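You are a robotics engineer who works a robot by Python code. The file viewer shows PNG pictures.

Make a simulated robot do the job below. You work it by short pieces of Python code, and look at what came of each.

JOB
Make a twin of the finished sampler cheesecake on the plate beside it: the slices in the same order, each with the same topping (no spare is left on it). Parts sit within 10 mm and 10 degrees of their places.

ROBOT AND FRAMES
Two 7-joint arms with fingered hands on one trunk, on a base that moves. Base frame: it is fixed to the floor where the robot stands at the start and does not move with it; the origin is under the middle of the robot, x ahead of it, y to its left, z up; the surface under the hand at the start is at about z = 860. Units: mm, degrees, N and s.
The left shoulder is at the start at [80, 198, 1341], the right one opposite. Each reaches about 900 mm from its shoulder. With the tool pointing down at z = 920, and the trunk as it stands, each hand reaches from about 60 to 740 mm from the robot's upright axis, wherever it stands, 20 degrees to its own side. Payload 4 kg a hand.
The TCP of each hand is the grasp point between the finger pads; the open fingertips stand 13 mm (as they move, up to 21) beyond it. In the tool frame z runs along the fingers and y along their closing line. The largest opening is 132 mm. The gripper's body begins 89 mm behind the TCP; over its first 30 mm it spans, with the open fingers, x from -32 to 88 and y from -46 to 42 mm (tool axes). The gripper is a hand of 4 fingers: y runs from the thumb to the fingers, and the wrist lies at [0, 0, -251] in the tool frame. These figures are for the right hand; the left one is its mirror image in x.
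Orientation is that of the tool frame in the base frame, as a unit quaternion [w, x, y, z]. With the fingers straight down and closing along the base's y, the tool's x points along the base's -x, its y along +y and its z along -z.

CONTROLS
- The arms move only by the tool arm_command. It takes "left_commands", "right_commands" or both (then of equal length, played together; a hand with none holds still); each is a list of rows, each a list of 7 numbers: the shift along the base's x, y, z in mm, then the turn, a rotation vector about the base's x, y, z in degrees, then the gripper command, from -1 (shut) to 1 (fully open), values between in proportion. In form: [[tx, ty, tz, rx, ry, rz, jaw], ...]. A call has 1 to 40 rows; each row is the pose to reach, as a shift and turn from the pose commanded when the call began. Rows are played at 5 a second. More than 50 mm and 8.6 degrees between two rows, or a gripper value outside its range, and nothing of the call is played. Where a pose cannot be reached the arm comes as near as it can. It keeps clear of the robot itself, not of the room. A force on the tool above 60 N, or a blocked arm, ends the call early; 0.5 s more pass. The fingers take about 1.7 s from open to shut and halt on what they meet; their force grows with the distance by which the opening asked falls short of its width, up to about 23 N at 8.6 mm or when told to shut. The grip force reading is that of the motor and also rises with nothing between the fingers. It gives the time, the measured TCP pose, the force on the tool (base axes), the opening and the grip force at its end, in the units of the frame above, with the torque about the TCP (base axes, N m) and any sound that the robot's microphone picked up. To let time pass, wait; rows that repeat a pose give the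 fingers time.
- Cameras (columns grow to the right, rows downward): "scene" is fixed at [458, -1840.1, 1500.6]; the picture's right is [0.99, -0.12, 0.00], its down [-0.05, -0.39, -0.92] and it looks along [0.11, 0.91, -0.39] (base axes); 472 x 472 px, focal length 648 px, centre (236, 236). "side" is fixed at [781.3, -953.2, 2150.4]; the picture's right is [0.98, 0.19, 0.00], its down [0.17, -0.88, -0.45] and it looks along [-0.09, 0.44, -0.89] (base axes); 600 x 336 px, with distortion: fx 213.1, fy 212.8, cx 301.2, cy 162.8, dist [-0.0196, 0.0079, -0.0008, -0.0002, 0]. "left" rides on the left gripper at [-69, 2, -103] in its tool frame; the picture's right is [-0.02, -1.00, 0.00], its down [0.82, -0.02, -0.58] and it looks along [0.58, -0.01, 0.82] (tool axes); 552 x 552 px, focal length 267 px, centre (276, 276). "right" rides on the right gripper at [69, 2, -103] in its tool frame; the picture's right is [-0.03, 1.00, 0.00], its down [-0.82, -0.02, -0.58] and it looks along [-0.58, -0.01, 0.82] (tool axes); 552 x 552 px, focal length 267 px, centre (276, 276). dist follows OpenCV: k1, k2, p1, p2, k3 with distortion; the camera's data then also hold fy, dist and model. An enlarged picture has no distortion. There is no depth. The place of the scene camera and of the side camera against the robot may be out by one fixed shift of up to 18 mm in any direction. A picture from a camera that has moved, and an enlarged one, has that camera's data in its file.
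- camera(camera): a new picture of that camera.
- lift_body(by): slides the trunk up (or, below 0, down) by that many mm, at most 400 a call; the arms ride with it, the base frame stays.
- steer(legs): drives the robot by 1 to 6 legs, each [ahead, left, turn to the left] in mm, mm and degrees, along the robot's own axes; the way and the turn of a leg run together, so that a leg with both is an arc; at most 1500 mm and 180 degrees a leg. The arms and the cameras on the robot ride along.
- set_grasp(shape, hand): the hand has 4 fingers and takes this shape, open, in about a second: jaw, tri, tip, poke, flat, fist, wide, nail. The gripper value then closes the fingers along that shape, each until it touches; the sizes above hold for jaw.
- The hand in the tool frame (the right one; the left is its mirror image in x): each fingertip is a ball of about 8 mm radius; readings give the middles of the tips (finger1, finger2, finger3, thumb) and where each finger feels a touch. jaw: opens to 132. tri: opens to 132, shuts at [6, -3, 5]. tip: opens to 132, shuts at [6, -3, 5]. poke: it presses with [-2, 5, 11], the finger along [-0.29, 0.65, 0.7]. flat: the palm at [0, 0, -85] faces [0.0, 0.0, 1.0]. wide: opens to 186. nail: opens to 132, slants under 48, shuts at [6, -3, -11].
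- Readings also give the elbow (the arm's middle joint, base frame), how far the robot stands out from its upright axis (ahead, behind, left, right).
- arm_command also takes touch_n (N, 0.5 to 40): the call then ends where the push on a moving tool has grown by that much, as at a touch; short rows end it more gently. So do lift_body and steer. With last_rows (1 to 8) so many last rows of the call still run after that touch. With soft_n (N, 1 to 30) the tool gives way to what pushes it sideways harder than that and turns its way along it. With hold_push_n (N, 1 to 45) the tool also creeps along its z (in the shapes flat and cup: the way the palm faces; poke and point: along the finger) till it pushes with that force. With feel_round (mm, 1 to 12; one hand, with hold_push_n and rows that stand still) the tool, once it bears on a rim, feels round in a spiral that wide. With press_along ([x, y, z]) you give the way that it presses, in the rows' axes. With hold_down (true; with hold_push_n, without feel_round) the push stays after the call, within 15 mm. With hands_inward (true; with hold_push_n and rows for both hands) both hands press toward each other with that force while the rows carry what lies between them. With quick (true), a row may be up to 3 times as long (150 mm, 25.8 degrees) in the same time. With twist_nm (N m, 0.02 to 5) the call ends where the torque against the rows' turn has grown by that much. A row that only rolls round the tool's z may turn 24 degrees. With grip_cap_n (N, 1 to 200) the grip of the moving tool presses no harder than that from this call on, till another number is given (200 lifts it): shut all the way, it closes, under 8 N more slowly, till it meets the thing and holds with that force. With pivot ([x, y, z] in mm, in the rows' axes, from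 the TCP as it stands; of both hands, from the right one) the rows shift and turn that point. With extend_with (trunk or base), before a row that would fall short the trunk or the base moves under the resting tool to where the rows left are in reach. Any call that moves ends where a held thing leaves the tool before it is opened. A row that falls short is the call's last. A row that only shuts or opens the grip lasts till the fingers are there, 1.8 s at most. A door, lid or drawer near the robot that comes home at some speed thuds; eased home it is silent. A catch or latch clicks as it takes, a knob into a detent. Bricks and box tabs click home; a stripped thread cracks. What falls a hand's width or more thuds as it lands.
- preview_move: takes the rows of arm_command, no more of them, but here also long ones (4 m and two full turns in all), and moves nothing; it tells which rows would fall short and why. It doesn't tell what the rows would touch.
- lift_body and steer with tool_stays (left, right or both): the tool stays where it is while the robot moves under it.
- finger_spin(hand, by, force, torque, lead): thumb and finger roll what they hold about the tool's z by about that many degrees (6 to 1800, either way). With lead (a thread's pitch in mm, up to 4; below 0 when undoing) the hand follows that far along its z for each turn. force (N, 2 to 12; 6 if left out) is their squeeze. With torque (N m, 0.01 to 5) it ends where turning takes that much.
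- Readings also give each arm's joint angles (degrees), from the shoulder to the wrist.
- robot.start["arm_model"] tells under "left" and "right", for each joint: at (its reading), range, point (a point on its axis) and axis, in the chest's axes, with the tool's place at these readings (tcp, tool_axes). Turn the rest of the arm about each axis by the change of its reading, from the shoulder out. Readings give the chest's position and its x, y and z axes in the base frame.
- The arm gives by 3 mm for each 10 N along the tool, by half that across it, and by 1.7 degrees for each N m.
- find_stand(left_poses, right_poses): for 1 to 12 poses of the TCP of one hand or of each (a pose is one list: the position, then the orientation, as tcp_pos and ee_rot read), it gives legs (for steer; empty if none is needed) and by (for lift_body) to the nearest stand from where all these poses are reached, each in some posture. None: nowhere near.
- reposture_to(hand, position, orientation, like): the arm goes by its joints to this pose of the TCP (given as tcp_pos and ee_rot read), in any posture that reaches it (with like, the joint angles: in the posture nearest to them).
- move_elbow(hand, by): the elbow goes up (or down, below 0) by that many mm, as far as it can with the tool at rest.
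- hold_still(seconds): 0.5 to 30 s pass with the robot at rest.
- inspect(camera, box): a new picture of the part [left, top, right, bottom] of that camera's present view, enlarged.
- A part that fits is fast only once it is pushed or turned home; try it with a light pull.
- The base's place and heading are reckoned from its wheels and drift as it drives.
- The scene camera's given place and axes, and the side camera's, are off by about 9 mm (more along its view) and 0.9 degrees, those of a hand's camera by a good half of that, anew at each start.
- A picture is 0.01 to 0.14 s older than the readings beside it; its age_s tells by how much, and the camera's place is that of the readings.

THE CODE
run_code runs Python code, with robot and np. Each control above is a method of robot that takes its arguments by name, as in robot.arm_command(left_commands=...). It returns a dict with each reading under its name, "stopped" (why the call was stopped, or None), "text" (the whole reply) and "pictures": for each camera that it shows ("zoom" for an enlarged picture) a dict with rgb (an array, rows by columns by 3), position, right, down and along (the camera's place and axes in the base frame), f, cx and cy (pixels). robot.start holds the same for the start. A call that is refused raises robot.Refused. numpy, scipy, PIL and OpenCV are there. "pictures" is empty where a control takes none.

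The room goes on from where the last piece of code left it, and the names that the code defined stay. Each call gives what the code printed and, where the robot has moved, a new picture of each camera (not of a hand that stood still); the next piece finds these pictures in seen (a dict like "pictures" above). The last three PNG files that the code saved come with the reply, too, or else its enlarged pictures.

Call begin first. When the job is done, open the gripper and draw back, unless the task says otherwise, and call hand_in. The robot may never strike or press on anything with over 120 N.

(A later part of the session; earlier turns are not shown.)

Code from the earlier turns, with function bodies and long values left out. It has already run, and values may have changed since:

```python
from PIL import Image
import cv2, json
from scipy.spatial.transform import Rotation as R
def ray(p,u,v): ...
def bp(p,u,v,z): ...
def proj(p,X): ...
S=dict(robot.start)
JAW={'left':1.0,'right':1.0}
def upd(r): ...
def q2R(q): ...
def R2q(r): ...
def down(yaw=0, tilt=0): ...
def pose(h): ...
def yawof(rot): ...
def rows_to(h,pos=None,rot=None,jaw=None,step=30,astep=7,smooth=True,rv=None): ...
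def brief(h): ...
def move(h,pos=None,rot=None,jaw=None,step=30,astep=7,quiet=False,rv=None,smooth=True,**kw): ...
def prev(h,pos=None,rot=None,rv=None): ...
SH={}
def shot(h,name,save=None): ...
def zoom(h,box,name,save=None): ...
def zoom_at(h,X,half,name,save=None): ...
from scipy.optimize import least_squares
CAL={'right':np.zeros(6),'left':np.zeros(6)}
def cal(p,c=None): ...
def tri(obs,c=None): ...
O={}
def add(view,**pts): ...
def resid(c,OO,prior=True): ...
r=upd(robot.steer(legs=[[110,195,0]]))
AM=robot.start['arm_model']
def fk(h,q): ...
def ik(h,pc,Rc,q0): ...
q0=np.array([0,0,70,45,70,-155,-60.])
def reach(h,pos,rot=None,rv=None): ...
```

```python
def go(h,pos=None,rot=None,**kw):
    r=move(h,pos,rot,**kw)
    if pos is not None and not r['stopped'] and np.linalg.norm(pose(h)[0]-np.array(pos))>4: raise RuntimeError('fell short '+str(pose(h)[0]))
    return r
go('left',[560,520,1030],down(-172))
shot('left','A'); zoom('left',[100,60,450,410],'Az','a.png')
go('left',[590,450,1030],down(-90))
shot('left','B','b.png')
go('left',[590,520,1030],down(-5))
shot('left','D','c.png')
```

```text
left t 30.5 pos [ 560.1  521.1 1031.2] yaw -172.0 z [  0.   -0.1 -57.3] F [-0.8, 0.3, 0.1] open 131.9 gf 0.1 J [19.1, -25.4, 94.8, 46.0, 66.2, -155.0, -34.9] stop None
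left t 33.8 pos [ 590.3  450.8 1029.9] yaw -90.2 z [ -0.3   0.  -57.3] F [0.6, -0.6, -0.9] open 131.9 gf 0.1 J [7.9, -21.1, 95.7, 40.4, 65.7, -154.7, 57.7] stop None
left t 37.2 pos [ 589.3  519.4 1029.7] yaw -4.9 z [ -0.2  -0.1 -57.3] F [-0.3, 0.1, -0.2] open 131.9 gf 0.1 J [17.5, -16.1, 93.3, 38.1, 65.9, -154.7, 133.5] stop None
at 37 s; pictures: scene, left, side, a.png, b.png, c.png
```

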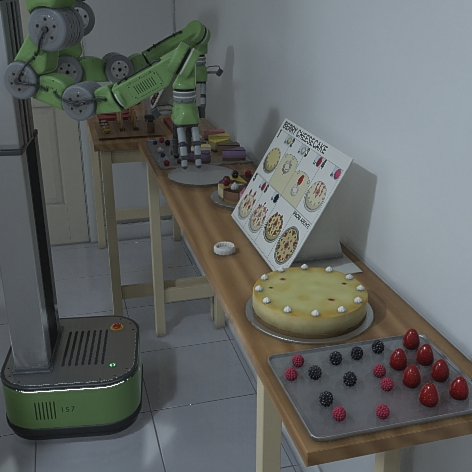

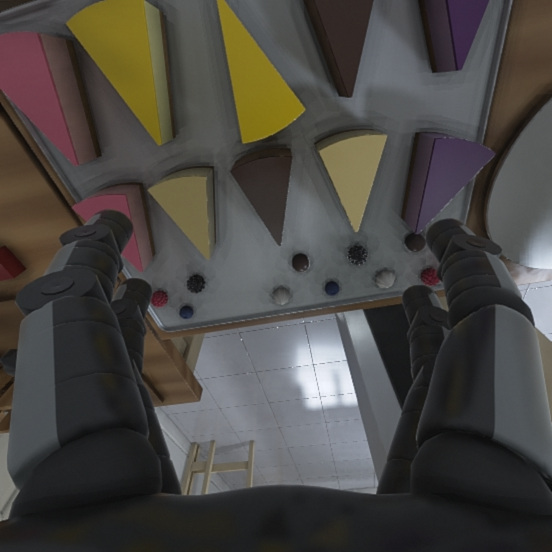

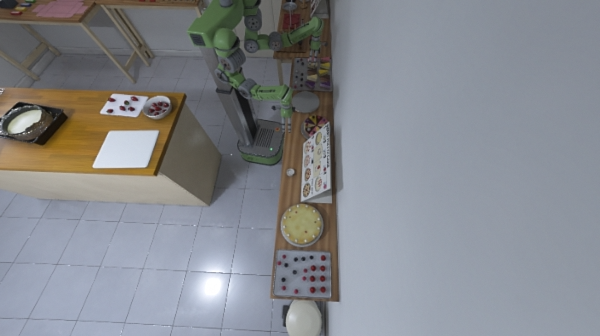

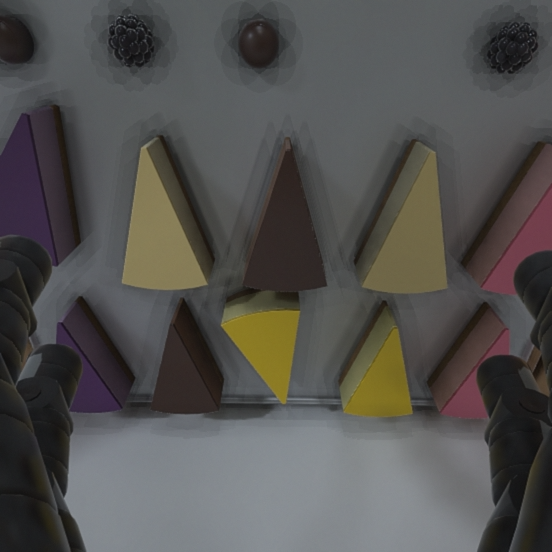

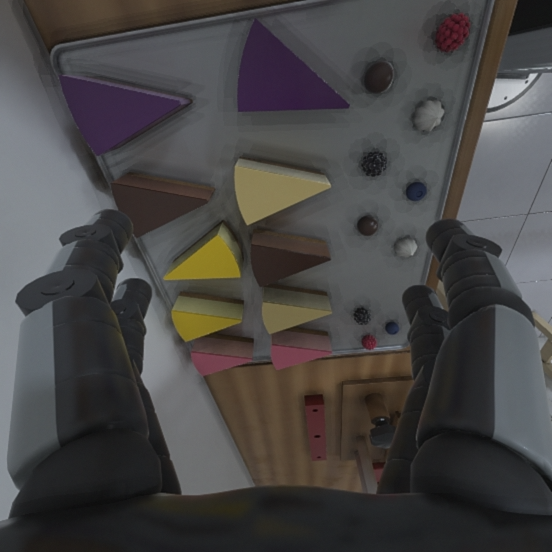

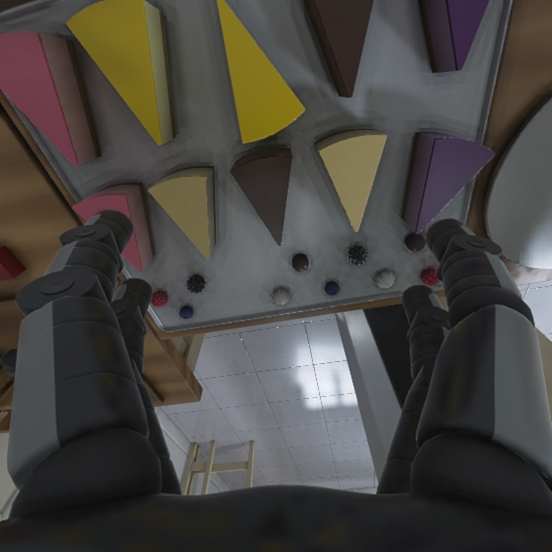

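```python
O1=O; O={}
add('Az',n2t=(146,149),n2a=(122,283),n2b=(207,285),n3t=(287,152),n3a=(244,287),n3b=(327,287),n4t=(432,153),n4a=(362,288),n4b=(447,290),n1t=(26,114),f3t=(285,404),f3a=(221,324),f3b=(300,310),f4t=(396,329),f4a=(342,411),f4b=(412,414),f1t=(60,323),f1b=(122,408),black1=(131,41),choc2=(259,44),black2=(510,47))
add('B',n1t=(349,105),n1a=(256,18),n1b=(238,110),n2t=(330,184),n2a=(235,164),n2b=(247,225),n3t=(330,259),n3a=(251,245),n3b=(261,286),n4t=(331,313),n4a=(262,303),n4b=(270,334),f1t=(184,102),f1b=(98,155),f3t=(164,277),f3a=(216,233),f3b=(241,277),f4t=(243,319),f4a=(172,310),f4b=(187,341),choc1=(379,77),mer1=(429,115),black1=(374,162),blue1=(415,191),choc2=(367,225),mer2=(405,246),black2=(362,315),blue2=(392,327),rasp2=(369,342))
add('D',n2t=(358,233),n2a=(387,135),n2b=(316,149),n3t=(280,245),n3a=(291,155),n3b=(231,171),n4t=(208,260),n4a=(208,176),n4b=(148,189),n1t=(417,232),n1a=(494,153),n1b=(435,138),f3a=(305,109),f3b=(242,143),f4t=(161,145),f4b=(66,23),black1=(357,253),choc2=(301,262),blue1=(332,288),mer1=(385,278),mer2=(281,295),black2=(196,283),blue2=(186,312),rasp2=(159,298),choc1=(415,241))
print(np.std(resid(np.zeros(6),O,False))*.5)
s=least_squares(resid,np.zeros(6),args=(O,)); print(np.round(s.x,2).tolist(),np.std(resid(s.x,O,False))*.5)
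CAL['left']=s.x.copy()
for k in O:
    X=tri(O[k]); print(k,X,[np.round(proj(cal(SH[n]),X)[0]-uv,1).tolist() for n,uv in O[k].items()])
```

```text
1.137567786602886
[0.97, 1.06, 0.05, -0.24, -0.24, -0.24] 0.5767077980802225
n2t [545.3 446.  905.6] [[-2.7, -0.6], [0.9, 1.0], [-0.8, -1.2]]
n2a [624.6 432.2 904.3] [[0.3, -0.4], [0.1, 0.4], [0.7, -0.5]]
n2b [617.2 484.7 904.1] [[2.5, 0.1], [-0.4, -0.1], [1.8, 0.2]]
n3t [535.1 518.  905.3] [[0.7, 1.2], [0.5, -0.4], [0.0, 0.1]]
n3a [614.1 505.6 904.6] [[-0.1, -0.7], [-0.5, 0.3], [0.1, 0.1]]
n3b [604.9 554.8 905.2] [[-0.8, -1.2], [-0.6, 0.4], [-0.3, 0.2]]
n4t [523.1 589.8 906.1] [[0.3, 1.6], [0.9, -0.2], [-0.1, -0.3]]
n4a [602.4 575.1 907.3] [[-1.8, 1.1], [0.6, -0.7], [-2.0, 0.4]]
n4b [594.1 626.9 906.1] [[-0.9, -0.7], [-0.5, -0.0], [-0.6, 0.7]]
n1t [540.1 389.2 902.7] [[0.9, 0.6], [-0.1, -0.6], [-0.1, 0.4]]
f3t [707.1 547.8 902.5] [[-0.4, -1.0], [-0.6, 0.6]]
f3a [645.3 494.4 903. ] [[0.1, 0.5], [1.2, 0.2], [0.5, -1.5]]
f3b [624.9 542.9 904.8] [[0.4, 0.5], [0.1, -0.2], [0.1, 0.0]]
f4t [626.8 606.  904.1] [[-1.1, -2.2], [-0.9, 1.0], [-0.1, 0.1]]
f4a [705.8 591.5 904.7] [[0.1, 0.3], [0.1, -0.1]]
f4b [697.8 643.2 905.8] [[-0.0, -0.7], [-0.6, 0.3], [0.4, 0.6]]
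f1t [659.  391.6 906.2] [[-1.1, -1.5], [-1.2, 1.1]]
f1b [732.3 428.1 904.2] [[0.2, 0.3], [0.2, -0.2]]
black1 [502.9 433.  874.2] [[1.9, 0.7], [-0.3, -0.5], [0.4, 0.6]]
choc2 [493.5 495.8 871.5] [[0.0, 1.2], [0.5, -0.3], [-0.3, 0.0]]
black2 [473.1 620.9 875.3] [[0.4, 1.0], [0.3, -0.2], [0.0, 0.0]]
n1a [606.6 345.5 902.8] [[-0.1, -0.1], [-0.0, 0.0]]
n1b [620.2 395.  902.9] [[0.3, 0.2], [0.2, -0.3]]
choc1 [512.9 371.4 871. ] [[-0.6, -0.4], [-0.3, 0.4]]
mer1 [465.1 395.6 871.9] [[-0.7, -0.4], [-0.2, 0.5]]
blue1 [456.9 458.3 875.3] [[0.1, 0.1], [0.0, -0.1]]
mer2 [445.6 520.4 870.7] [[0.1, 0.1], [0.0, -0.1]]
blue2 [425.5 645.6 872.5] [[0.2, 0.2], [0.1, -0.3]]
rasp2 [453.  671.8 876.2] [[-0.2, -0.2], [-0.1, 0.2]]
at 37 s; pictures: none, as the robot has not moved
```

```python
reach('right',[530,-140,1020],down(82))
go('right',[530,-140,1020],down(82))
go('left',[585,330,1020],down(-90))
go('left',[585,220,1010],down(-90))
shot('left','P90')
def jv(op): return float(np.clip(op/66.-1,-1,1))
def grip(h,op,n=2,**kw):
    j=jv(op); JAW[h]=j
    r=upd(robot.arm_command(**{h+'_commands':[[0,0,0,0,0,0,j]]*n},**kw)); return r
def tips(h='left'): print(S[h+'_shape'],'open',S[h+'_opening'],'gf',S[h+'_finger_force'],S[h+'_fingertips'],{k:v for k,v in S.items() if 'touch' in k or 'feel' in k})
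upd(robot.set_grasp(shape='tip',hand='left'));JAW['left']=1;tips()
grip('left',50);tips()
print(S['text'])
zoom_at('right',pose('left')[0]+[0,0,30],70,'o1','a.png')
p=shot('scene','sc');u,v=proj(p,pose('left')[0]+[0,0,60])[0];zoom('scene',[u-45,v-45,u+45,v+45],'sz','b.png')
```

```text
[ 530 -140 1020] every row is in reach
right t 40.1 pos [ 528.6 -140.2 1021. ] yaw 82.3 z [ -0.1  -0.1 -57.3] F [-0.6, -0.6, -1.1] open 131.9 gf 0.1 J [22.6, -32.6, 96.4, 53.8, 108.0, 161.4, -86.7] stop None
left t 43.3 pos [ 586.2  328.1 1019.8] yaw -89.8 z [  0.2   0.2 -57.3] F [0.8, 0.2, 0.7] open 131.9 gf 0.1 J [-9.5, -19.8, 87.3, 51.0, 75.1, -165.1, 84.9] stop None
left t 45.1 pos [ 583.2  220.1 1010.1] yaw -89.7 z [  0.   -0.2 -57.3] F [0.9, -0.2, -0.5] open 131.9 gf 0.1 J [-23.7, -11.7, 82.6, 45.1, 67.0, -155.8, 90.8] stop None
tip open 131.9 gf 0.0 [[-17.5, 73.9, 5.4], [18.0, 73.7, 5.6], [17.7, -73.8, 4.0], [-17.3, -74.8, 5.0]] {}
tip open 49.3 gf 0.1 [[-18.2, 32.0, 4.7], [17.8, 30.9, 5.4], [18.4, -33.3, 4.7], [-17.8, -33.2, 4.4]] {}
t: 48.5
left_tcp_pos: [583.3, 220.1, 1010.1]
left_ee_rot: [0.003, 0.705, 0.709, -0.001]
left_ft_force: [-0.2, 1.1, -0.2]
left_mean force: [0.19, -0.2, -0.05]
left_torque: [0.04, -0.03, 0.01]
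left_opening: 49.3
left_finger_force: 0.1
left_shape: tip
left_fingertips: [[-18.2, 32.0, 4.7], [17.8, 30.9, 5.4], [18.4, -33.3, 4.7], [-17.8, -33.2, 4.4]]
left_joint angles: [-23.6, -11.7, 82.6, 45.1, 67.1, -155.8, 90.8]
left_elbow: [317.7, 337.9, 1163.4]
right_tcp_pos: [528.4, -140.7, 1020.8]
right_ee_rot: [-0.001, -0.656, 0.755, -0.001]
right_ft_force: [-0.1, 0.4, -0.2]
right_mean force: [-0.1, 0.03, 0.04]
right_torque: [-0.02, -0.02, -0.04]
right_opening: 131.9
right_finger_force: 0.0
right_shape: jaw
right_fingertips: [[17.8, 74.4, 4.9], [-17.8, 74.0, 5.6], [-18.2, -74.2, 4.3], [17.4, -74.6, 4.4]]
right_joint angles: [22.5, -32.5, 96.3, 54.0, 107.3, 162.2, -87.2]
right_elbow: [260.3, -32.0, 1164.9]
left joints allow a turn about the tool's z of: [270.0, -90.0]
trunk travel left (down, up): [-756.0, 84.0]
robot x, y, heading: [111.8, 196.6, 0.2]
stands out: [540.0, 275.0, 286.0, 433.0]
chest position: [113.6, 196.2, 1345.9]
chest axes: [[1.0, 0.0003, -0.0018], [-0.0003, 1.0, 0.0007], [0.0018, -0.0007, 1.0]]
at 48 s; pictures: scene, right, left, side, a.png, b.png
```

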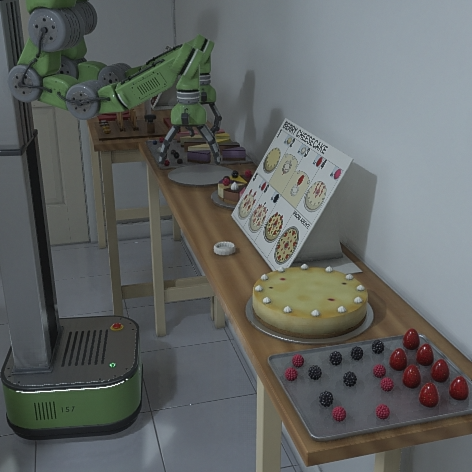

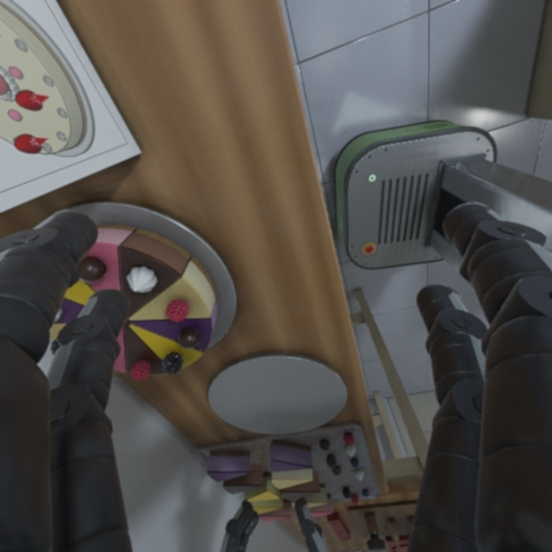

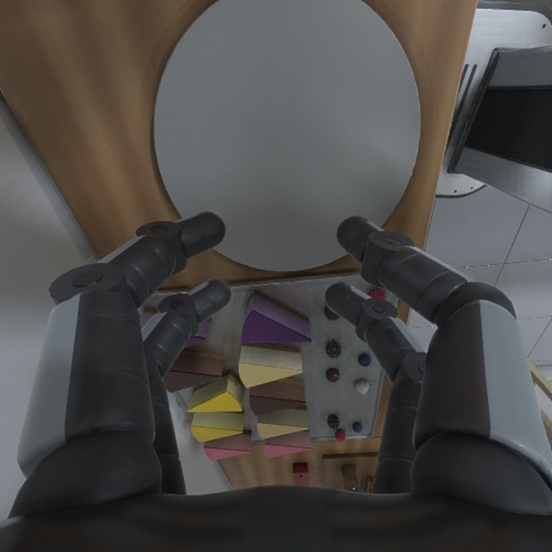

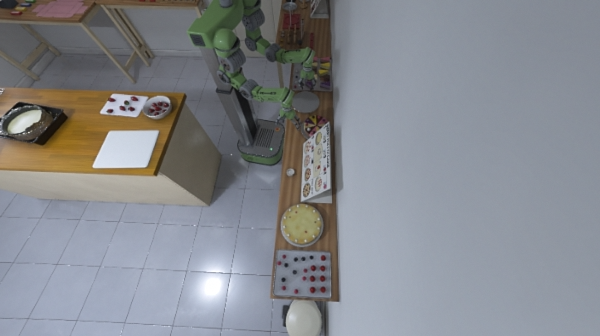

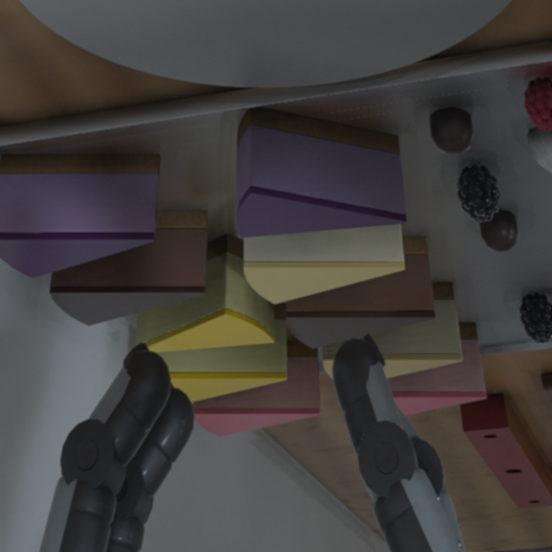

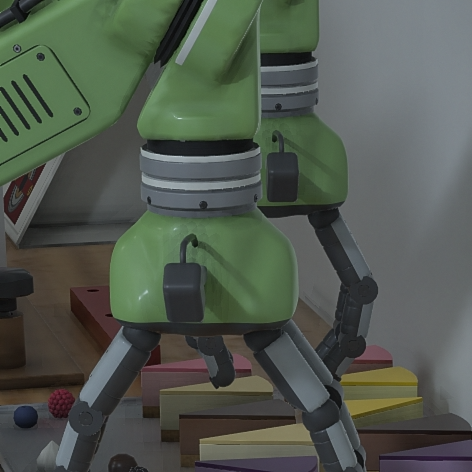

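```python
go('left',[660,220,1010],down(-90))
ims=[]
for shp in ('tip','tri','nail'):
    if shp!='tip': upd(robot.set_grasp(shape=shp,hand='left'));JAW['left']=1
    for op in (55,40,25,10,0):
        grip('left',op);tips()
        if op in(40,0):
            p=shot('scene','sc');u,v=proj(p,pose('left')[0]+[0,0,45])[0];z=zoom('scene',[u-25,v-25,u+25,v+25],'sz')
            ims.append(np.vstack([cv2.resize(z['rgb'],(330,330)),cv2.resize(shot('left','tmp')['rgb'][100:500,76:476],(330,330))]))
Image.fromarray(np.hstack(ims[:2])).save('a.png');Image.fromarray(np.hstack(ims[2:4])).save('b.png');Image.fromarray(np.hstack(ims[4:])).save('c.png')
```

```text
left t 49.8 pos [ 661.   221.  1008.4] yaw -90.2 z [ -0.3   0.  -57.3] F [-0.3, 1.5, 1.1] open 49.6 gf 0.1 J [-20.2, 10.2, 67.5, 33.2, 57.4, -144.3, 77.1] stop None
tip open 54.5 gf 0.0 [[-18.4, 34.5, 4.8], [17.9, 35.5, 4.5], [18.6, -35.5, 5.2], [-18.4, -34.7, 5.2]] {}
tip open 39.7 gf 0.0 [[-18.0, 28.3, 4.8], [17.6, 27.2, 4.9], [18.5, -27.2, 5.1], [-18.1, -28.4, 4.7]] {}
tip open 24.4 gf 0.0 [[-17.7, 20.3, 5.4], [18.3, 19.7, 5.3], [17.3, -20.0, 5.1], [-18.3, -20.1, 5.6]] {}
tip open 9.3 gf 0.1 [[-18.3, 10.7, 5.1], [18.1, 10.9, 4.6], [17.9, -11.4, 5.5], [-18.1, -11.6, 5.2]] {}
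tip open 0.0 gf 23.6 [[-17.1, 4.7, 4.4], [18.3, 5.0, 3.8], [17.1, -5.6, 3.6], [-17.7, -3.8, 4.8]] {}
tri open 55.1 gf 0.0 [[-17.8, 34.5, 5.4], [18.1, 34.8, 6.4], [18.3, -34.8, 4.9], [-18.7, -36.0, 5.4]] {}
tri open 40.2 gf 0.0 [[-18.4, 28.4, 4.9], [18.1, 28.1, 4.9], [17.8, -29.1, 4.8], [-17.5, -28.5, 5.2]] {}
tri open 24.6 gf 0.1 [[-17.9, 19.3, 5.2], [18.6, 18.9, 5.3], [17.7, -17.9, 5.4], [-17.4, -20.2, 5.1]] {}
tri open 11.2 gf 0.1 [[-18.3, 11.4, 5.2], [17.6, 12.1, 5.2], [17.8, -12.6, 4.6], [-18.4, -13.0, 5.3]] {}
tri open 0.0 gf 22.7 [[-17.5, 5.9, 5.4], [17.3, 4.9, 4.3], [17.7, -5.2, 4.2], [-17.7, -3.5, 4.8]] {}
nail open 54.9 gf 0.0 [[-17.8, 35.0, -5.9], [17.6, 35.0, -6.7], [17.7, -35.3, -6.0], [-18.2, -34.5, -5.6]] {}
nail open 40.4 gf 0.0 [[-17.9, 28.2, -10.8], [17.6, 27.4, -10.2], [17.7, -27.8, -10.1], [-17.2, -27.8, -11.2]] {}
nail open 23.3 gf 0.0 [[-17.9, 17.7, -12.2], [18.0, 17.9, -11.4], [18.0, -17.7, -11.7], [-18.6, -20.2, -10.5]] {}
nail open 8.5 gf 0.1 [[-18.1, 11.1, -11.1], [17.9, 10.6, -10.8], [17.9, -12.0, -11.1], [-18.4, -12.8, -11.8]] {}
nail open 0.3 gf 23.0 [[-17.7, 4.5, -10.8], [18.4, 5.4, -12.4], [18.2, -5.2, -12.8], [-17.8, -4.8, -11.9]] {}
at 72 s; pictures: scene, left, side, a.png, b.png, c.png
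```

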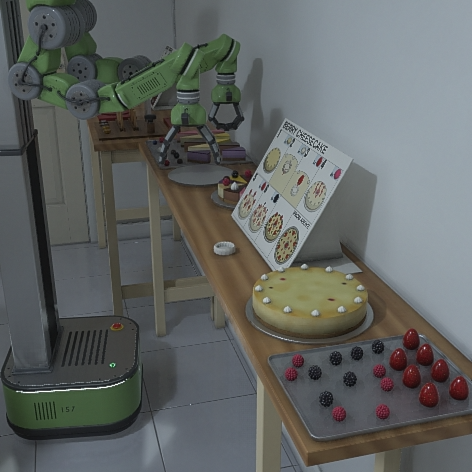

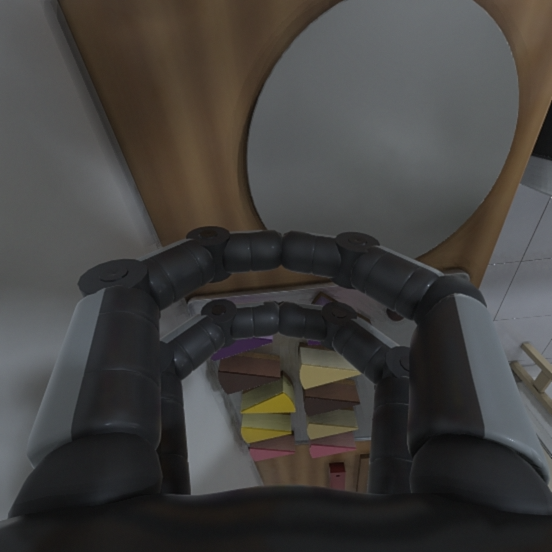

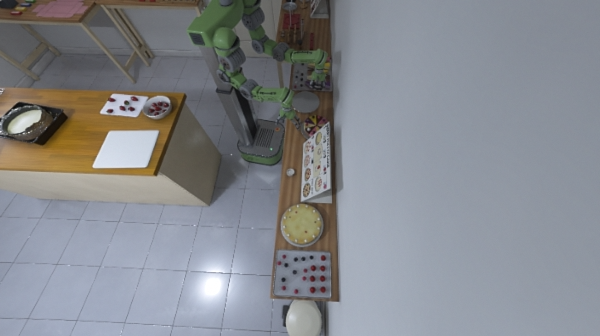

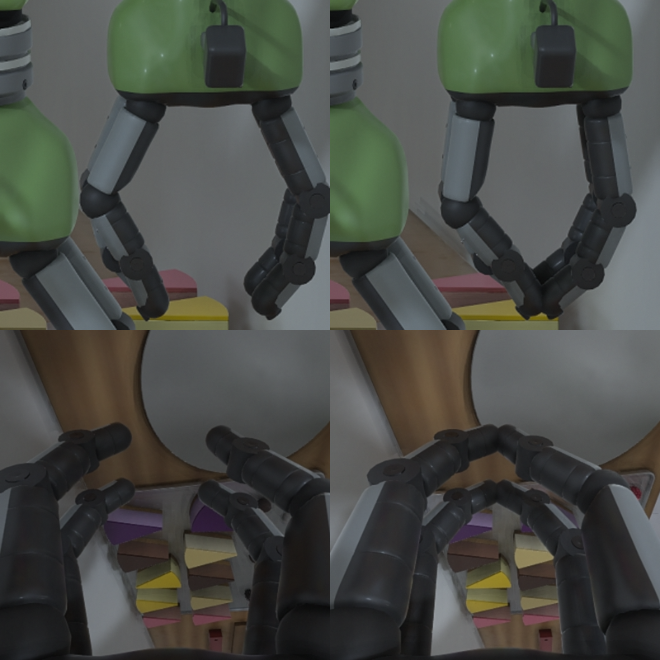

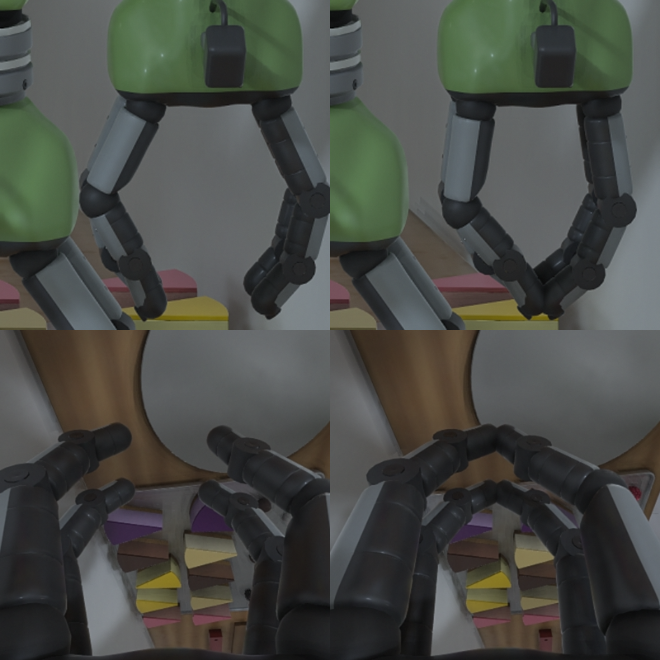

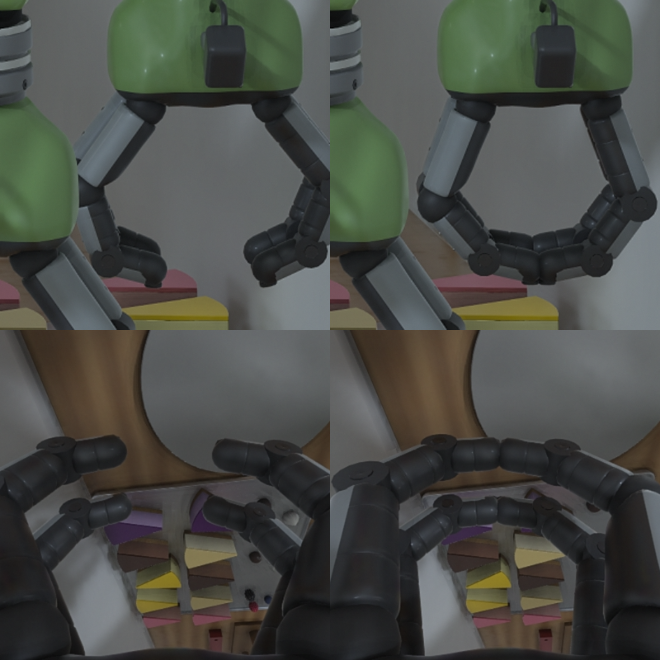

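```python
ims=[]
upd(robot.set_grasp(shape='jaw',hand='left'));JAW['left']=1
for op in (55,40,20):
    grip('left',op);tips()
    p=shot('scene','sc');u,v=proj(p,pose('left')[0]+[0,0,45])[0];z=zoom('scene',[u-25,v-25,u+25,v+25],'sz')
    ims.append(np.vstack([cv2.resize(z['rgb'],(330,330)),cv2.resize(shot('left','tmp')['rgb'][100:500,76:476],(330,330))]))
Image.fromarray(np.hstack(ims)).save('a.png')
grip('left',132)
go('left',[570,200,1030],down(-172)); shot('left','P172','b.png')
go('left',[640,120,1030],down(-250)); shot('left','P250','c.png')
go('left',[590,210,1030],down(-265)); shot('left','P265')
```

```text
jaw open 55.5 gf 0.0 [[-17.5, 34.8, 6.3], [17.7, 35.3, 4.9], [18.2, -35.0, 4.4], [-18.0, -35.7, 4.4]] {}
jaw open 38.4 gf 0.0 [[-19.4, 27.1, 6.1], [17.8, 28.2, 5.3], [17.9, -27.4, 5.4], [-17.8, -27.9, 4.8]] {}
jaw open 19.9 gf 0.1 [[-17.9, 17.9, 4.9], [17.1, 17.3, 4.7], [17.8, -17.7, 5.3], [-17.3, -17.5, 4.6]] {}
left t 83.4 pos [ 569.6  199.  1031. ] yaw -172.0 z [  0.1  -0.1 -57.3] F [0.2, 0.9, -0.7] open 132.1 gf 0.1 J [-27.2, -12.5, 83.4, 45.8, 68.8, -158.1, 14.0] stop None
left t 87.1 pos [ 638.6  121.1 1030.4] yaw 110.1 z [ -0.    0.2 -57.3] F [-0.1, 0.5, 0.5] open 132.1 gf 0.1 J [-31.4, 23.6, 42.4, 51.7, 71.9, -161.6, -56.6] stop None
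left t 88.8 pos [ 592.2  211.2 1029.3] yaw 94.9 z [ -0.3  -0.2 -57.3] F [0.6, 0.4, 1.5] open 132.1 gf 0.1 J [-24.4, -5.6, 74.4, 49.4, 75.5, -165.0, -75.3] stop None
at 89 s; pictures: scene, left, side, a.png, b.png, c.png
```

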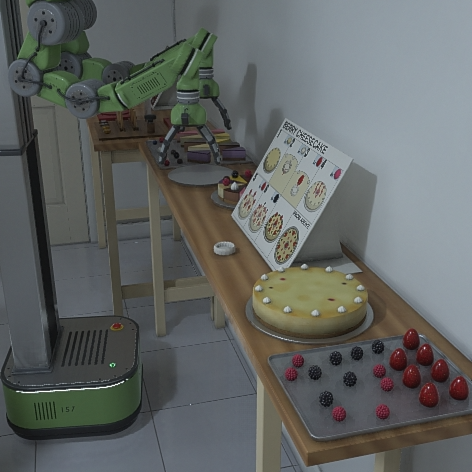

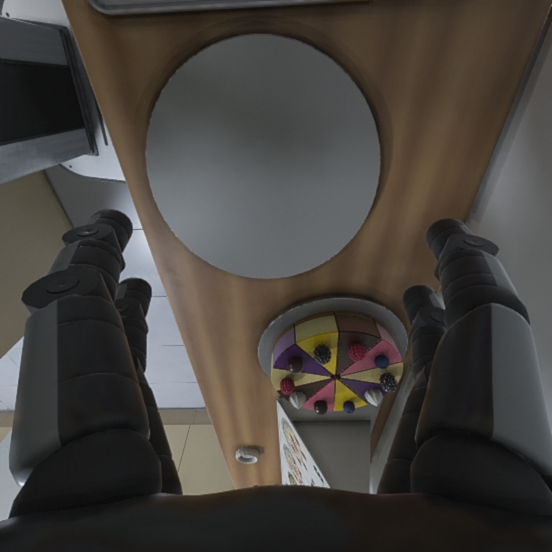

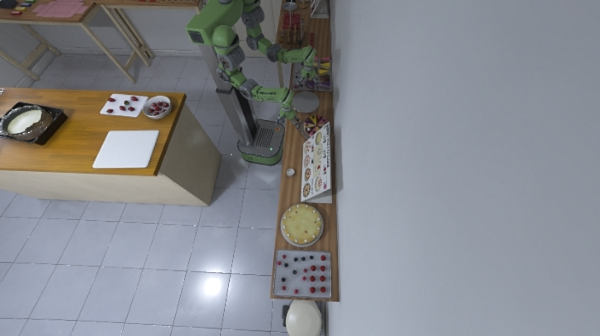

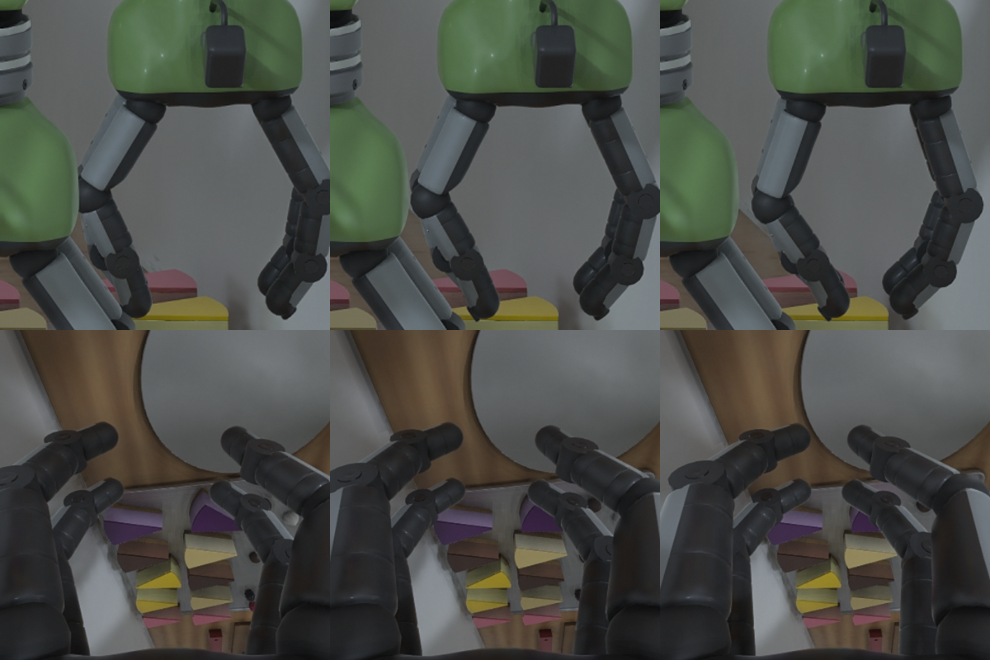

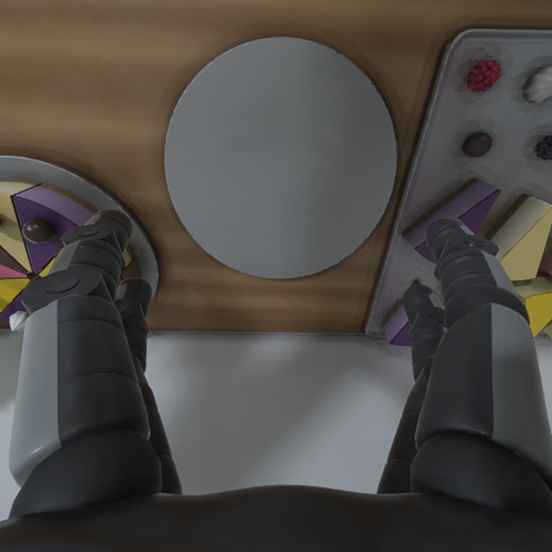

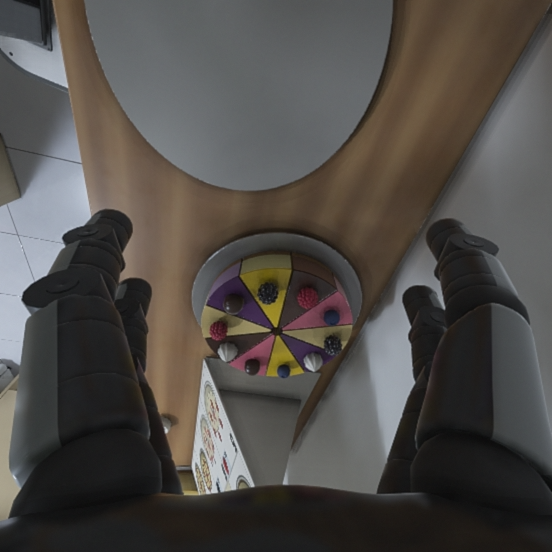

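```python
from scipy.ndimage import map_coordinates, gaussian_filter
def lab(p):
    if 'lab' not in p:
        a=cv2.cvtColor(p['rgb'].astype(np.float32)/255,cv2.COLOR_RGB2Lab)
        p['lab']=np.stack([gaussian_filter(a[...,i],0.7) for i in range(3)],-1)
    return p['lab']
def edge_search(p,uv,nrm,w,wl=(0.5,1,1)):
    L=lab(p); s=np.arange(-w,w+.01,0.25)
    pts=uv[:,None,:]+s[None,:,None]*nrm[:,None,:]
    v=np.stack([map_coordinates(L[...,i],[pts[...,1]-.5,pts[...,0]-.5],order=1,mode='nearest')*wl[i] for i in range(3)],-1)
    g=np.linalg.norm(v[:,4:]-v[:,:-4],axis=-1); ss=s[2:-2]
    k=np.argmax(g*(1-0.3*(ss/w)**2),1)
    ok=(uv[:,0]>3)&(uv[:,0]<p['rgb'].shape[1]-3)&(uv[:,1]>3)&(uv[:,1]<p['rgb'].shape[0]-3)
    return uv+ss[k][:,None]*nrm, g[np.arange(len(k)),k]*ok
def circ(x,n=120):
    a=np.linspace(0,2*np.pi,n,endpoint=False); return np.c_[x[0]+x[3]*np.cos(a),x[1]+x[3]*np.sin(a),np.full(n,x[2])]
def fit_circle(views,x0,ws=(14,7,3),wl=(0.1,1,1),fixz=False):
    x=np.array(x0,float)
    for w in ws:
        D=[]
        for n in views:
            p=cal(SH[n]); uv=proj(p,circ(x)); t=np.roll(uv,-1,0)-np.roll(uv,1,0); t/=np.linalg.norm(t,axis=1)[:,None]; nr=np.c_[t[:,1],-t[:,0]]
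            e,g=edge_search(SH[n],uv,nr,w,wl); D.append((p,e,nr,g>1.5))
        def f(y):
            return np.concatenate([((proj(p,circ(y))-e)*nr).sum(1)[m] for p,e,nr,m in D]+[[(y[2]-x0[2])*(100 if fixz else 0),(y[3]-x0[3])*(100 if fixz==2 else 0)]])
        s=least_squares(f,x,loss='soft_l1',f_scale=0.5); x=s.x
    return x,np.median(np.abs(s.fun))
print(fit_circle(['P90','P172','P250','P265'],[580,200,875,112]))
PL=fit_circle(['P90','P172','P250','P265'],[580,200,875,112])[0]
for n in ['P90','P172','P250','P265']: print(n,fit_circle([n],PL,(6,3),fixz=True))
p=cal(SH['P172']); print('wall',bp(p,165,331,860),bp(p,360,333,860))
p=cal(SH['P250']); print('wall',bp(p,426,225,860),bp(p,548,12,860))
p=cal(SH['P265']); print('wall',bp(p,470,218,860),bp(p,545,30,860))
Image.fromarray(cv2.resize(SH['P250']['rgb'][220:400,185:365],(900,900),interpolation=cv2.INTER_CUBIC)).save('a.png')
```

```text
(array([578.7, 202.2, 879.1, 106.7]), np.float64(0.5158716773956886))
P90 (array([577.3, 202.5, 879.1, 106.5]), np.float64(0.23405528251568244))
P172 (array([578.5, 202.6, 879.1, 106.5]), np.float64(0.21819406704927635))
P250 (array([580.4, 199.7, 879.1, 107. ]), np.float64(0.10436672589316148))
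P265 (array([579.8, 202. , 879.1, 106.2]), np.float64(0.20000540109712894))
wall [818.4  74.5 860. ] [772.6 356.8 860. ]
wall [812.8 130.5 860. ] [783.3 301.1 860. ]
wall [800.9 189.7 860. ] [777.4 336.6 860. ]
at 89 s; pictures: a.png
```

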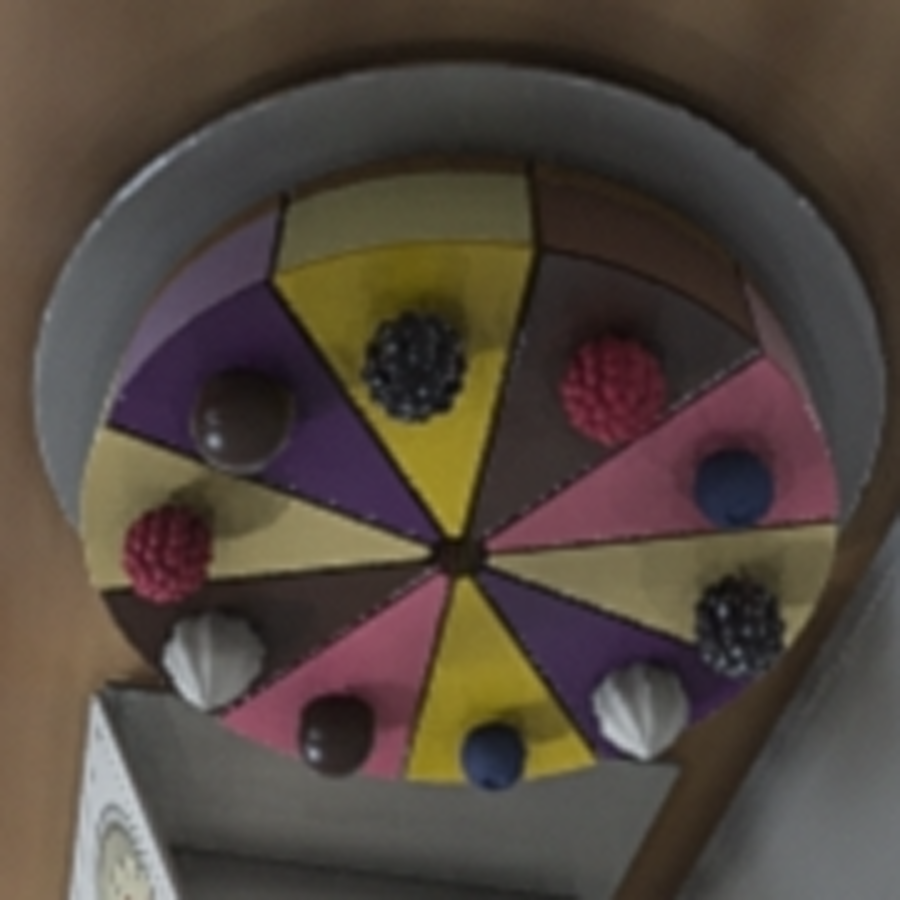

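```python
p=cal(SH['P250'])
pts=dict(b1=(105,428),b2=(272,282),b3=(536,246),b4=(762,352),b5=(838,522),b7=(597,763),b8=(407,780),b9=(220,717),b10=(100,593))
tp=dict(t1=(243,418),t2=(414,366),t3=(614,390),t4=(734,487),t5=(738,626),t6=(642,710),t7=(493,756),t8=(337,735),t9=(213,660),t10=(168,553))
f5=lambda uv:(185+uv[0]/5,220+uv[1]/5)
ZT=921
C=bp(p,*f5((458,555)),ZT);print(C)
for k,uv in pts.items():
    d=bp(p,*f5(uv),ZT)-C; print(k,'%.1f %.1f'%(np.hypot(*d[:2]),np.degrees(np.arctan2(d[1],d[0]))),end='; ')
print()
for k,uv in tp.items():
    d=bp(p,*f5(uv),ZT+9)-C; print(k,'%.1f %.1f'%(np.hypot(*d[:2]),np.degrees(np.arctan2(d[1],d[0]))),end='; ')
print()
pp=np.array([bp(p,*f5(uv),879) for uv in [(35,375),(130,185),(450,62),(700,115),(885,380),(865,480),(70,510)]])
s=least_squares(lambda x:np.hypot(pp[:,0]-x[0],pp[:,1]-x[1])-x[2],[700,-30,107]);print('model plate',s.x,s.fun)
go('left',[579,202,1000],down(-172))
grip('left',20)
go('left',[579,202,905],down(-172))
r=upd(robot.arm_command(left_commands=[[0,0,-0.8*i,0,0,0,JAW['left']] for i in range(1,28)],touch_n=2.0));brief('left');tips()
r=upd(robot.hold_still(seconds=0.6));print(r['left_mean force'],r['left_tcp_pos'])
zoom_at('right',[579,202,900],60,'o1','a.png')
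go('left',[579,202,960])
```

```text
[697.7 -25.2 921. ]
b1 83.5 174.6; b2 83.8 137.3; b3 85.3 101.7; b4 84.6 65.3; b5 85.1 28.8; b7 85.0 -43.1; b8 85.4 -77.3; b9 83.5 -114.1; b10 84.1 -149.6; 
t1 65.0 153.3; t2 62.5 119.6; t3 63.8 82.9; t4 64.8 49.1; t5 65.0 9.8; t6 61.9 -22.8; t7 62.0 -60.2; t8 60.8 -97.3; t9 62.2 -134.3; t10 63.8 -167.4; 
model plate [699.6 -28.2 106. ] [ 0.4 -0.4 -0.2  0.4  0.  -0.2 -0.1]
left t 92.4 pos [578.4 201.6 999.1] yaw -171.7 z [ -0.    0.3 -57.3] F [0.3, 0.3, 0.2] open 132.1 gf 0.0 J [-26.6, -14.0, 88.1, 34.7, 53.7, -140.1, -1.3] stop None
left t 96.8 pos [578.8 203.  906.6] yaw -172.0 z [  0.1   0.1 -57.3] F [0.5, 0.3, -0.2] open 20.5 gf 0.1 J [-26.3, -13.4, 72.7, 41.1, 43.7, -124.8, -11.9] stop None
left t 103.0 pos [580.2 202.1 885.8] yaw -172.0 z [  0.1   0.  -57.3] F [1.2, 0.5, 0.3] open 20.9 gf 0.2 J [-26.3, -12.8, 69.6, 41.4, 41.5, -121.1, -14.2] stop stopped in row 27 (left hand): the force on the tool changed by as much as was asked; the commanded pose now lies on the row's line, as far along as the tool got
jaw open 20.9 gf 0.2 [[-18.9, 17.8, 5.5], [18.5, 17.7, 4.9], [17.7, -17.8, 4.5], [-17.8, -17.3, 5.0]] {}
[-0.16, -0.09, -0.1] [580.1, 202.0, 885.9]
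left t 105.7 pos [577.8 201.9 960.6] yaw -172.0 z [  0.1   0.  -57.3] F [0.0, 0.2, 0.5] open 20.9 gf 0.0 J [-26.5, -14.9, 82.4, 38.3, 49.4, -133.7, -6.1] stop None
at 106 s; pictures: scene, left, side, a.png
```

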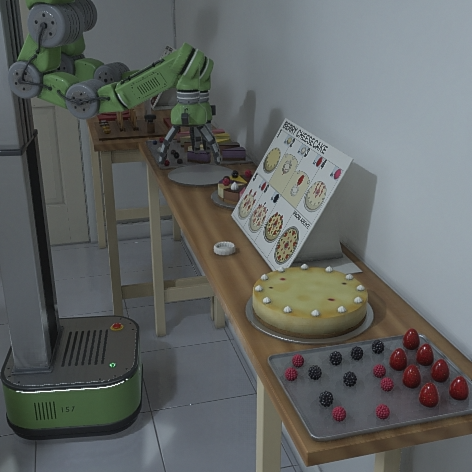

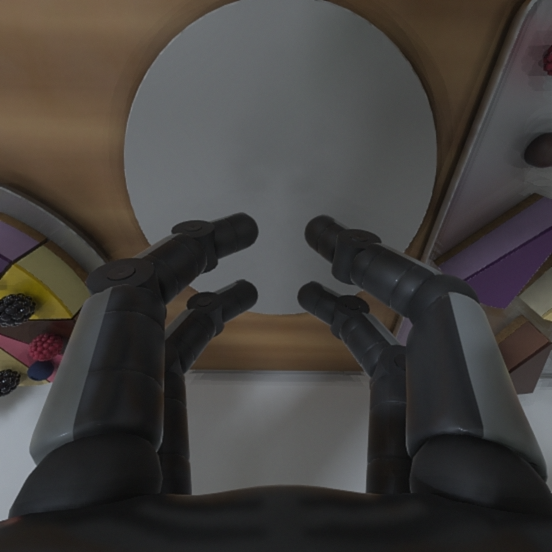

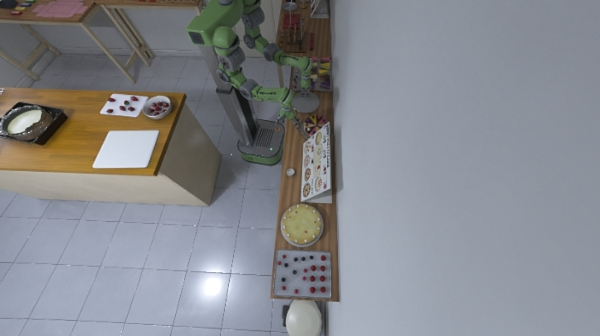

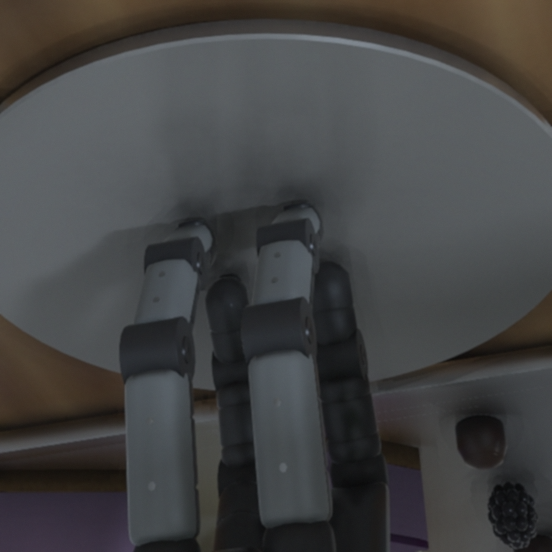

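```python
def step(h,d,n=4,**kw):
    rows=[list(map(float,d))+[0,0,0,JAW[h]]]*n
    r=upd(robot.arm_command(**{h+'_commands':rows},**kw)); return r
def probe(h,dz=0.8,thr=1.5,nmax=15):
    for i in range(nmax):
        r=step(h,[0,0,-dz],5); f=r[h+'_mean force']; print(pose(h)[0],f)
        if f[2]>thr: break
go('left',[579,202,889],down(-172))
probe('left')
go('left',[579,202,990],down(-172))
```

```text
left t 107.0 pos [578.6 200.7 888. ] yaw -172.0 z [  0.1   0.1 -57.3] F [-0.1, 0.5, -0.4] open 20.9 gf 0.0 J [-26.5, -13.1, 70.5, 40.5, 41.4, -120.9, -14.2] stop None
[577.9 202.8 887.2] [0.05, -0.41, -0.14]
[577.8 201.5 888.1] [0.11, -0.07, -0.09]
[579.9 200.5 886.9] [-0.03, 0.02, 0.57]
[579.9 200.6 886.8] [-0.3, -0.43, 3.1]
left t 113.4 pos [578.8 201.4 989.9] yaw -172.0 z [  0.2   0.  -57.3] F [0.1, 0.3, 0.0] open 21.1 gf 0.0 J [-26.3, -14.8, 88.1, 34.7, 52.3, -137.7, -3.5] stop None
at 113 s; pictures: scene, left, side
```

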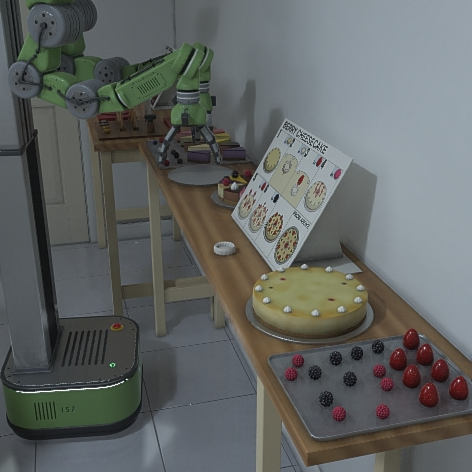

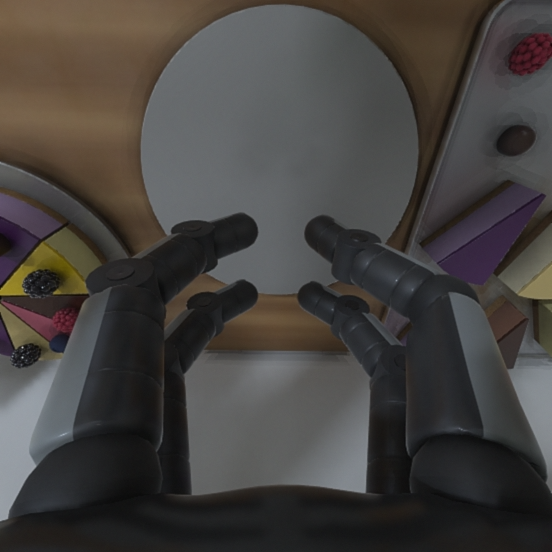

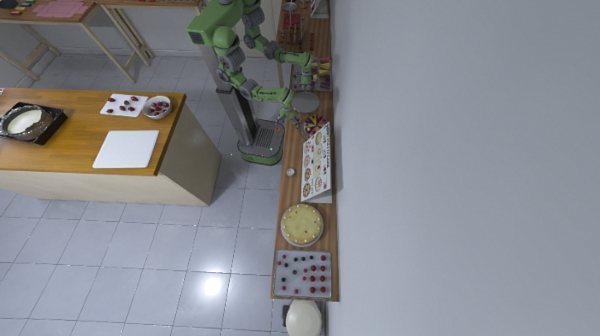

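```python
EST={h:list(pose(h)) for h in('left','right')}
def meas(h): return np.array(S[h+'_tcp_pos'],float), q2R(S[h+'_ee_rot'])
def pose(h): return EST[h][0].copy(),EST[h][1]
def cmd(h,rows,**kw):
    rows=[list(map(float,r_)) for r_ in rows]
    r=upd(robot.arm_command(**{h+'_commands':rows},**kw)); JAW[h]=rows[-1][6]
    pm,rm=meas(h); pp=EST[h][0]+np.array(rows[-1][:3]); rp=R.from_rotvec(rows[-1][3:6],degrees=True)*EST[h][1]
    e=(rm*rp.inv()).as_rotvec(degrees=True)
    moved=np.abs(np.array(rows)[:,:6]).max()>0
    if r['stopped'] or np.linalg.norm(pm-pp)>3.5: EST[h][0]=pm
    else: EST[h][0]=pp+(0.3 if moved else 0.1)*(pm-pp)
    if np.linalg.norm(e)>1.0: EST[h][1]=rm
    else: EST[h][1]=R.from_rotvec((0.3 if moved else 0.1)*e,degrees=True)*rp
    return r
def brief(h):
    p,r=pose(h)
    print(h[0],'t',S['t'],'est',p,'meas',meas(h)[0],'yaw %.1f'%yawof(r),'F',S[h+'_ft_force'],'op',S[h+'_opening'],'gf',S[h+'_finger_force'],'J',np.round(S[h+'_joint angles']).astype(int),S.get('stopped') or '')
def move(h,pos=None,rot=None,jaw=None,step=30,astep=7,quiet=False,rv=None,smooth=True,**kw):
    rows=rows_to(h,pos,rot,jaw,step,astep,smooth,rv)
    if len(rows)>40:
        p0,r0=pose(h); mid=rows[len(rows)//2]
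        pt=p0+np.array(rows[-1][:3]); rt=R.from_rotvec(rows[-1][3:6],degrees=True)*r0
        r=move(h,p0+np.array(mid[:3]),None,jaw,step,astep,True,np.array(mid[3:6]),smooth,**kw)
        if r['stopped']: return r
        return move(h,pt,rt,jaw,step,astep,quiet,None,smooth,**kw)
    r=cmd(h,rows,**kw)
    if not quiet or r['stopped']: brief(h)
    return r
def grip(h,op,n=2,**kw): return cmd(h,[[0,0,0,0,0,0,jv(op)]]*n,**kw)
def step(h,d,n=4,**kw): return cmd(h,[list(d)+[0,0,0,JAW[h]]]*n,**kw)
def _fix(p,h):
    p=dict(p); p['cam']=h
    if h in('left','right'):
        pm,rm=meas(h); pe,re=pose(h); dR=(re*rm.inv()).as_matrix()
        p['position']=pe+dR@(np.array(p['position'])-pm)
        for k in('right','down','along'): p[k]=dR@np.array(p[k])
        p['tcp'],p['R']=pe,re.as_matrix()
    return p
def shot(h,name,save=None):
    p=_fix(robot.camera(camera=h)['pictures'][h],h); SH[name]=p
    if save: Image.fromarray(p['rgb']).save(save)
    return p
def zoom(h,box,name,save=None):
    p=_fix(robot.inspect(camera=h,box=[int(b) for b in box])['pictures']['zoom'],h); SH[name]=p
    if save: Image.fromarray(p['rgb']).save(save)
    return p
grip('left',132)
shot('left','P990')
go('left',[540,202,950],down(-172)); shot('left','P950')
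go('left',[500,202,990],down(-172)); shot('left','P990b')
go('left',[579,260,990],down(-262)); shot('left','P990c')
go('left',[600,260,990],down(-172))
PV=['P90','P172','P250','P265','P990','P950','P990b','P990c']
print(fit_circle(PV,PL,(8,4,3)))
PL0=np.array([578.7,202.2,873.3,109.5])
for n in PV: print(n,fit_circle([n],PL0,(8,4,3),fixz=True))
```

```text
l t 116.7 est [539.8 202.5 949.3] meas [539.4 203.8 947.7] yaw -172.0 F [-1.1, -0.2, -0.2] op 131.5 gf 0.1 J [ -29  -26   88   43   50 -134   -4] 
l t 117.9 est [500.1 202.7 989.6] meas [500.2 204.2 988.6] yaw -172.0 F [-0.1, 0.5, 0.4] op 131.5 gf 0.0 J [ -32  -36   96   52   60 -148   10] 
l t 121.2 est [578.7 260.4 989.9] meas [578.  261.3 989.5] yaw 98.0 F [0.3, -1.4, 0.0] op 131.5 gf 0.0 J [ -19  -16   77   54   65 -153  -89] 
l t 124.5 est [599.8 260.1 989.8] meas [599.3 260.3 989.2] yaw -172.1 F [0.6, 0.2, 0.1] op 131.5 gf 0.0 J [ -18  -14   87   36   54 -140  -10] 
(array([579.6, 201.4, 875. , 108.3]), np.float64(0.7555677295806997))
P90 (array([577.1, 203.7, 873.3, 109.2]), np.float64(0.230758250481848))
P172 (array([580.3, 203. , 873.3, 109. ]), np.float64(0.23709809968780807))
P250 (array([579.6, 200.1, 873.3, 109.5]), np.float64(0.22926023247365568))
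P265 (array([579.7, 200.3, 873.3, 108.7]), np.float64(0.18958440498716642))
P990 (array([579.8, 202.2, 873.3, 108.6]), np.float64(0.022080531755723415))
P950 (array([581.9, 200.4, 873.3, 110.2]), np.float64(0.02657870457731179))
P990b (array([578.7, 201.1, 873.3, 109.2]), np.float64(0.23097114028358443))
P990c (array([580.3, 200.5, 873.3, 109.3]), np.float64(0.2501406922468203))
at 125 s; pictures: scene, left, side
```

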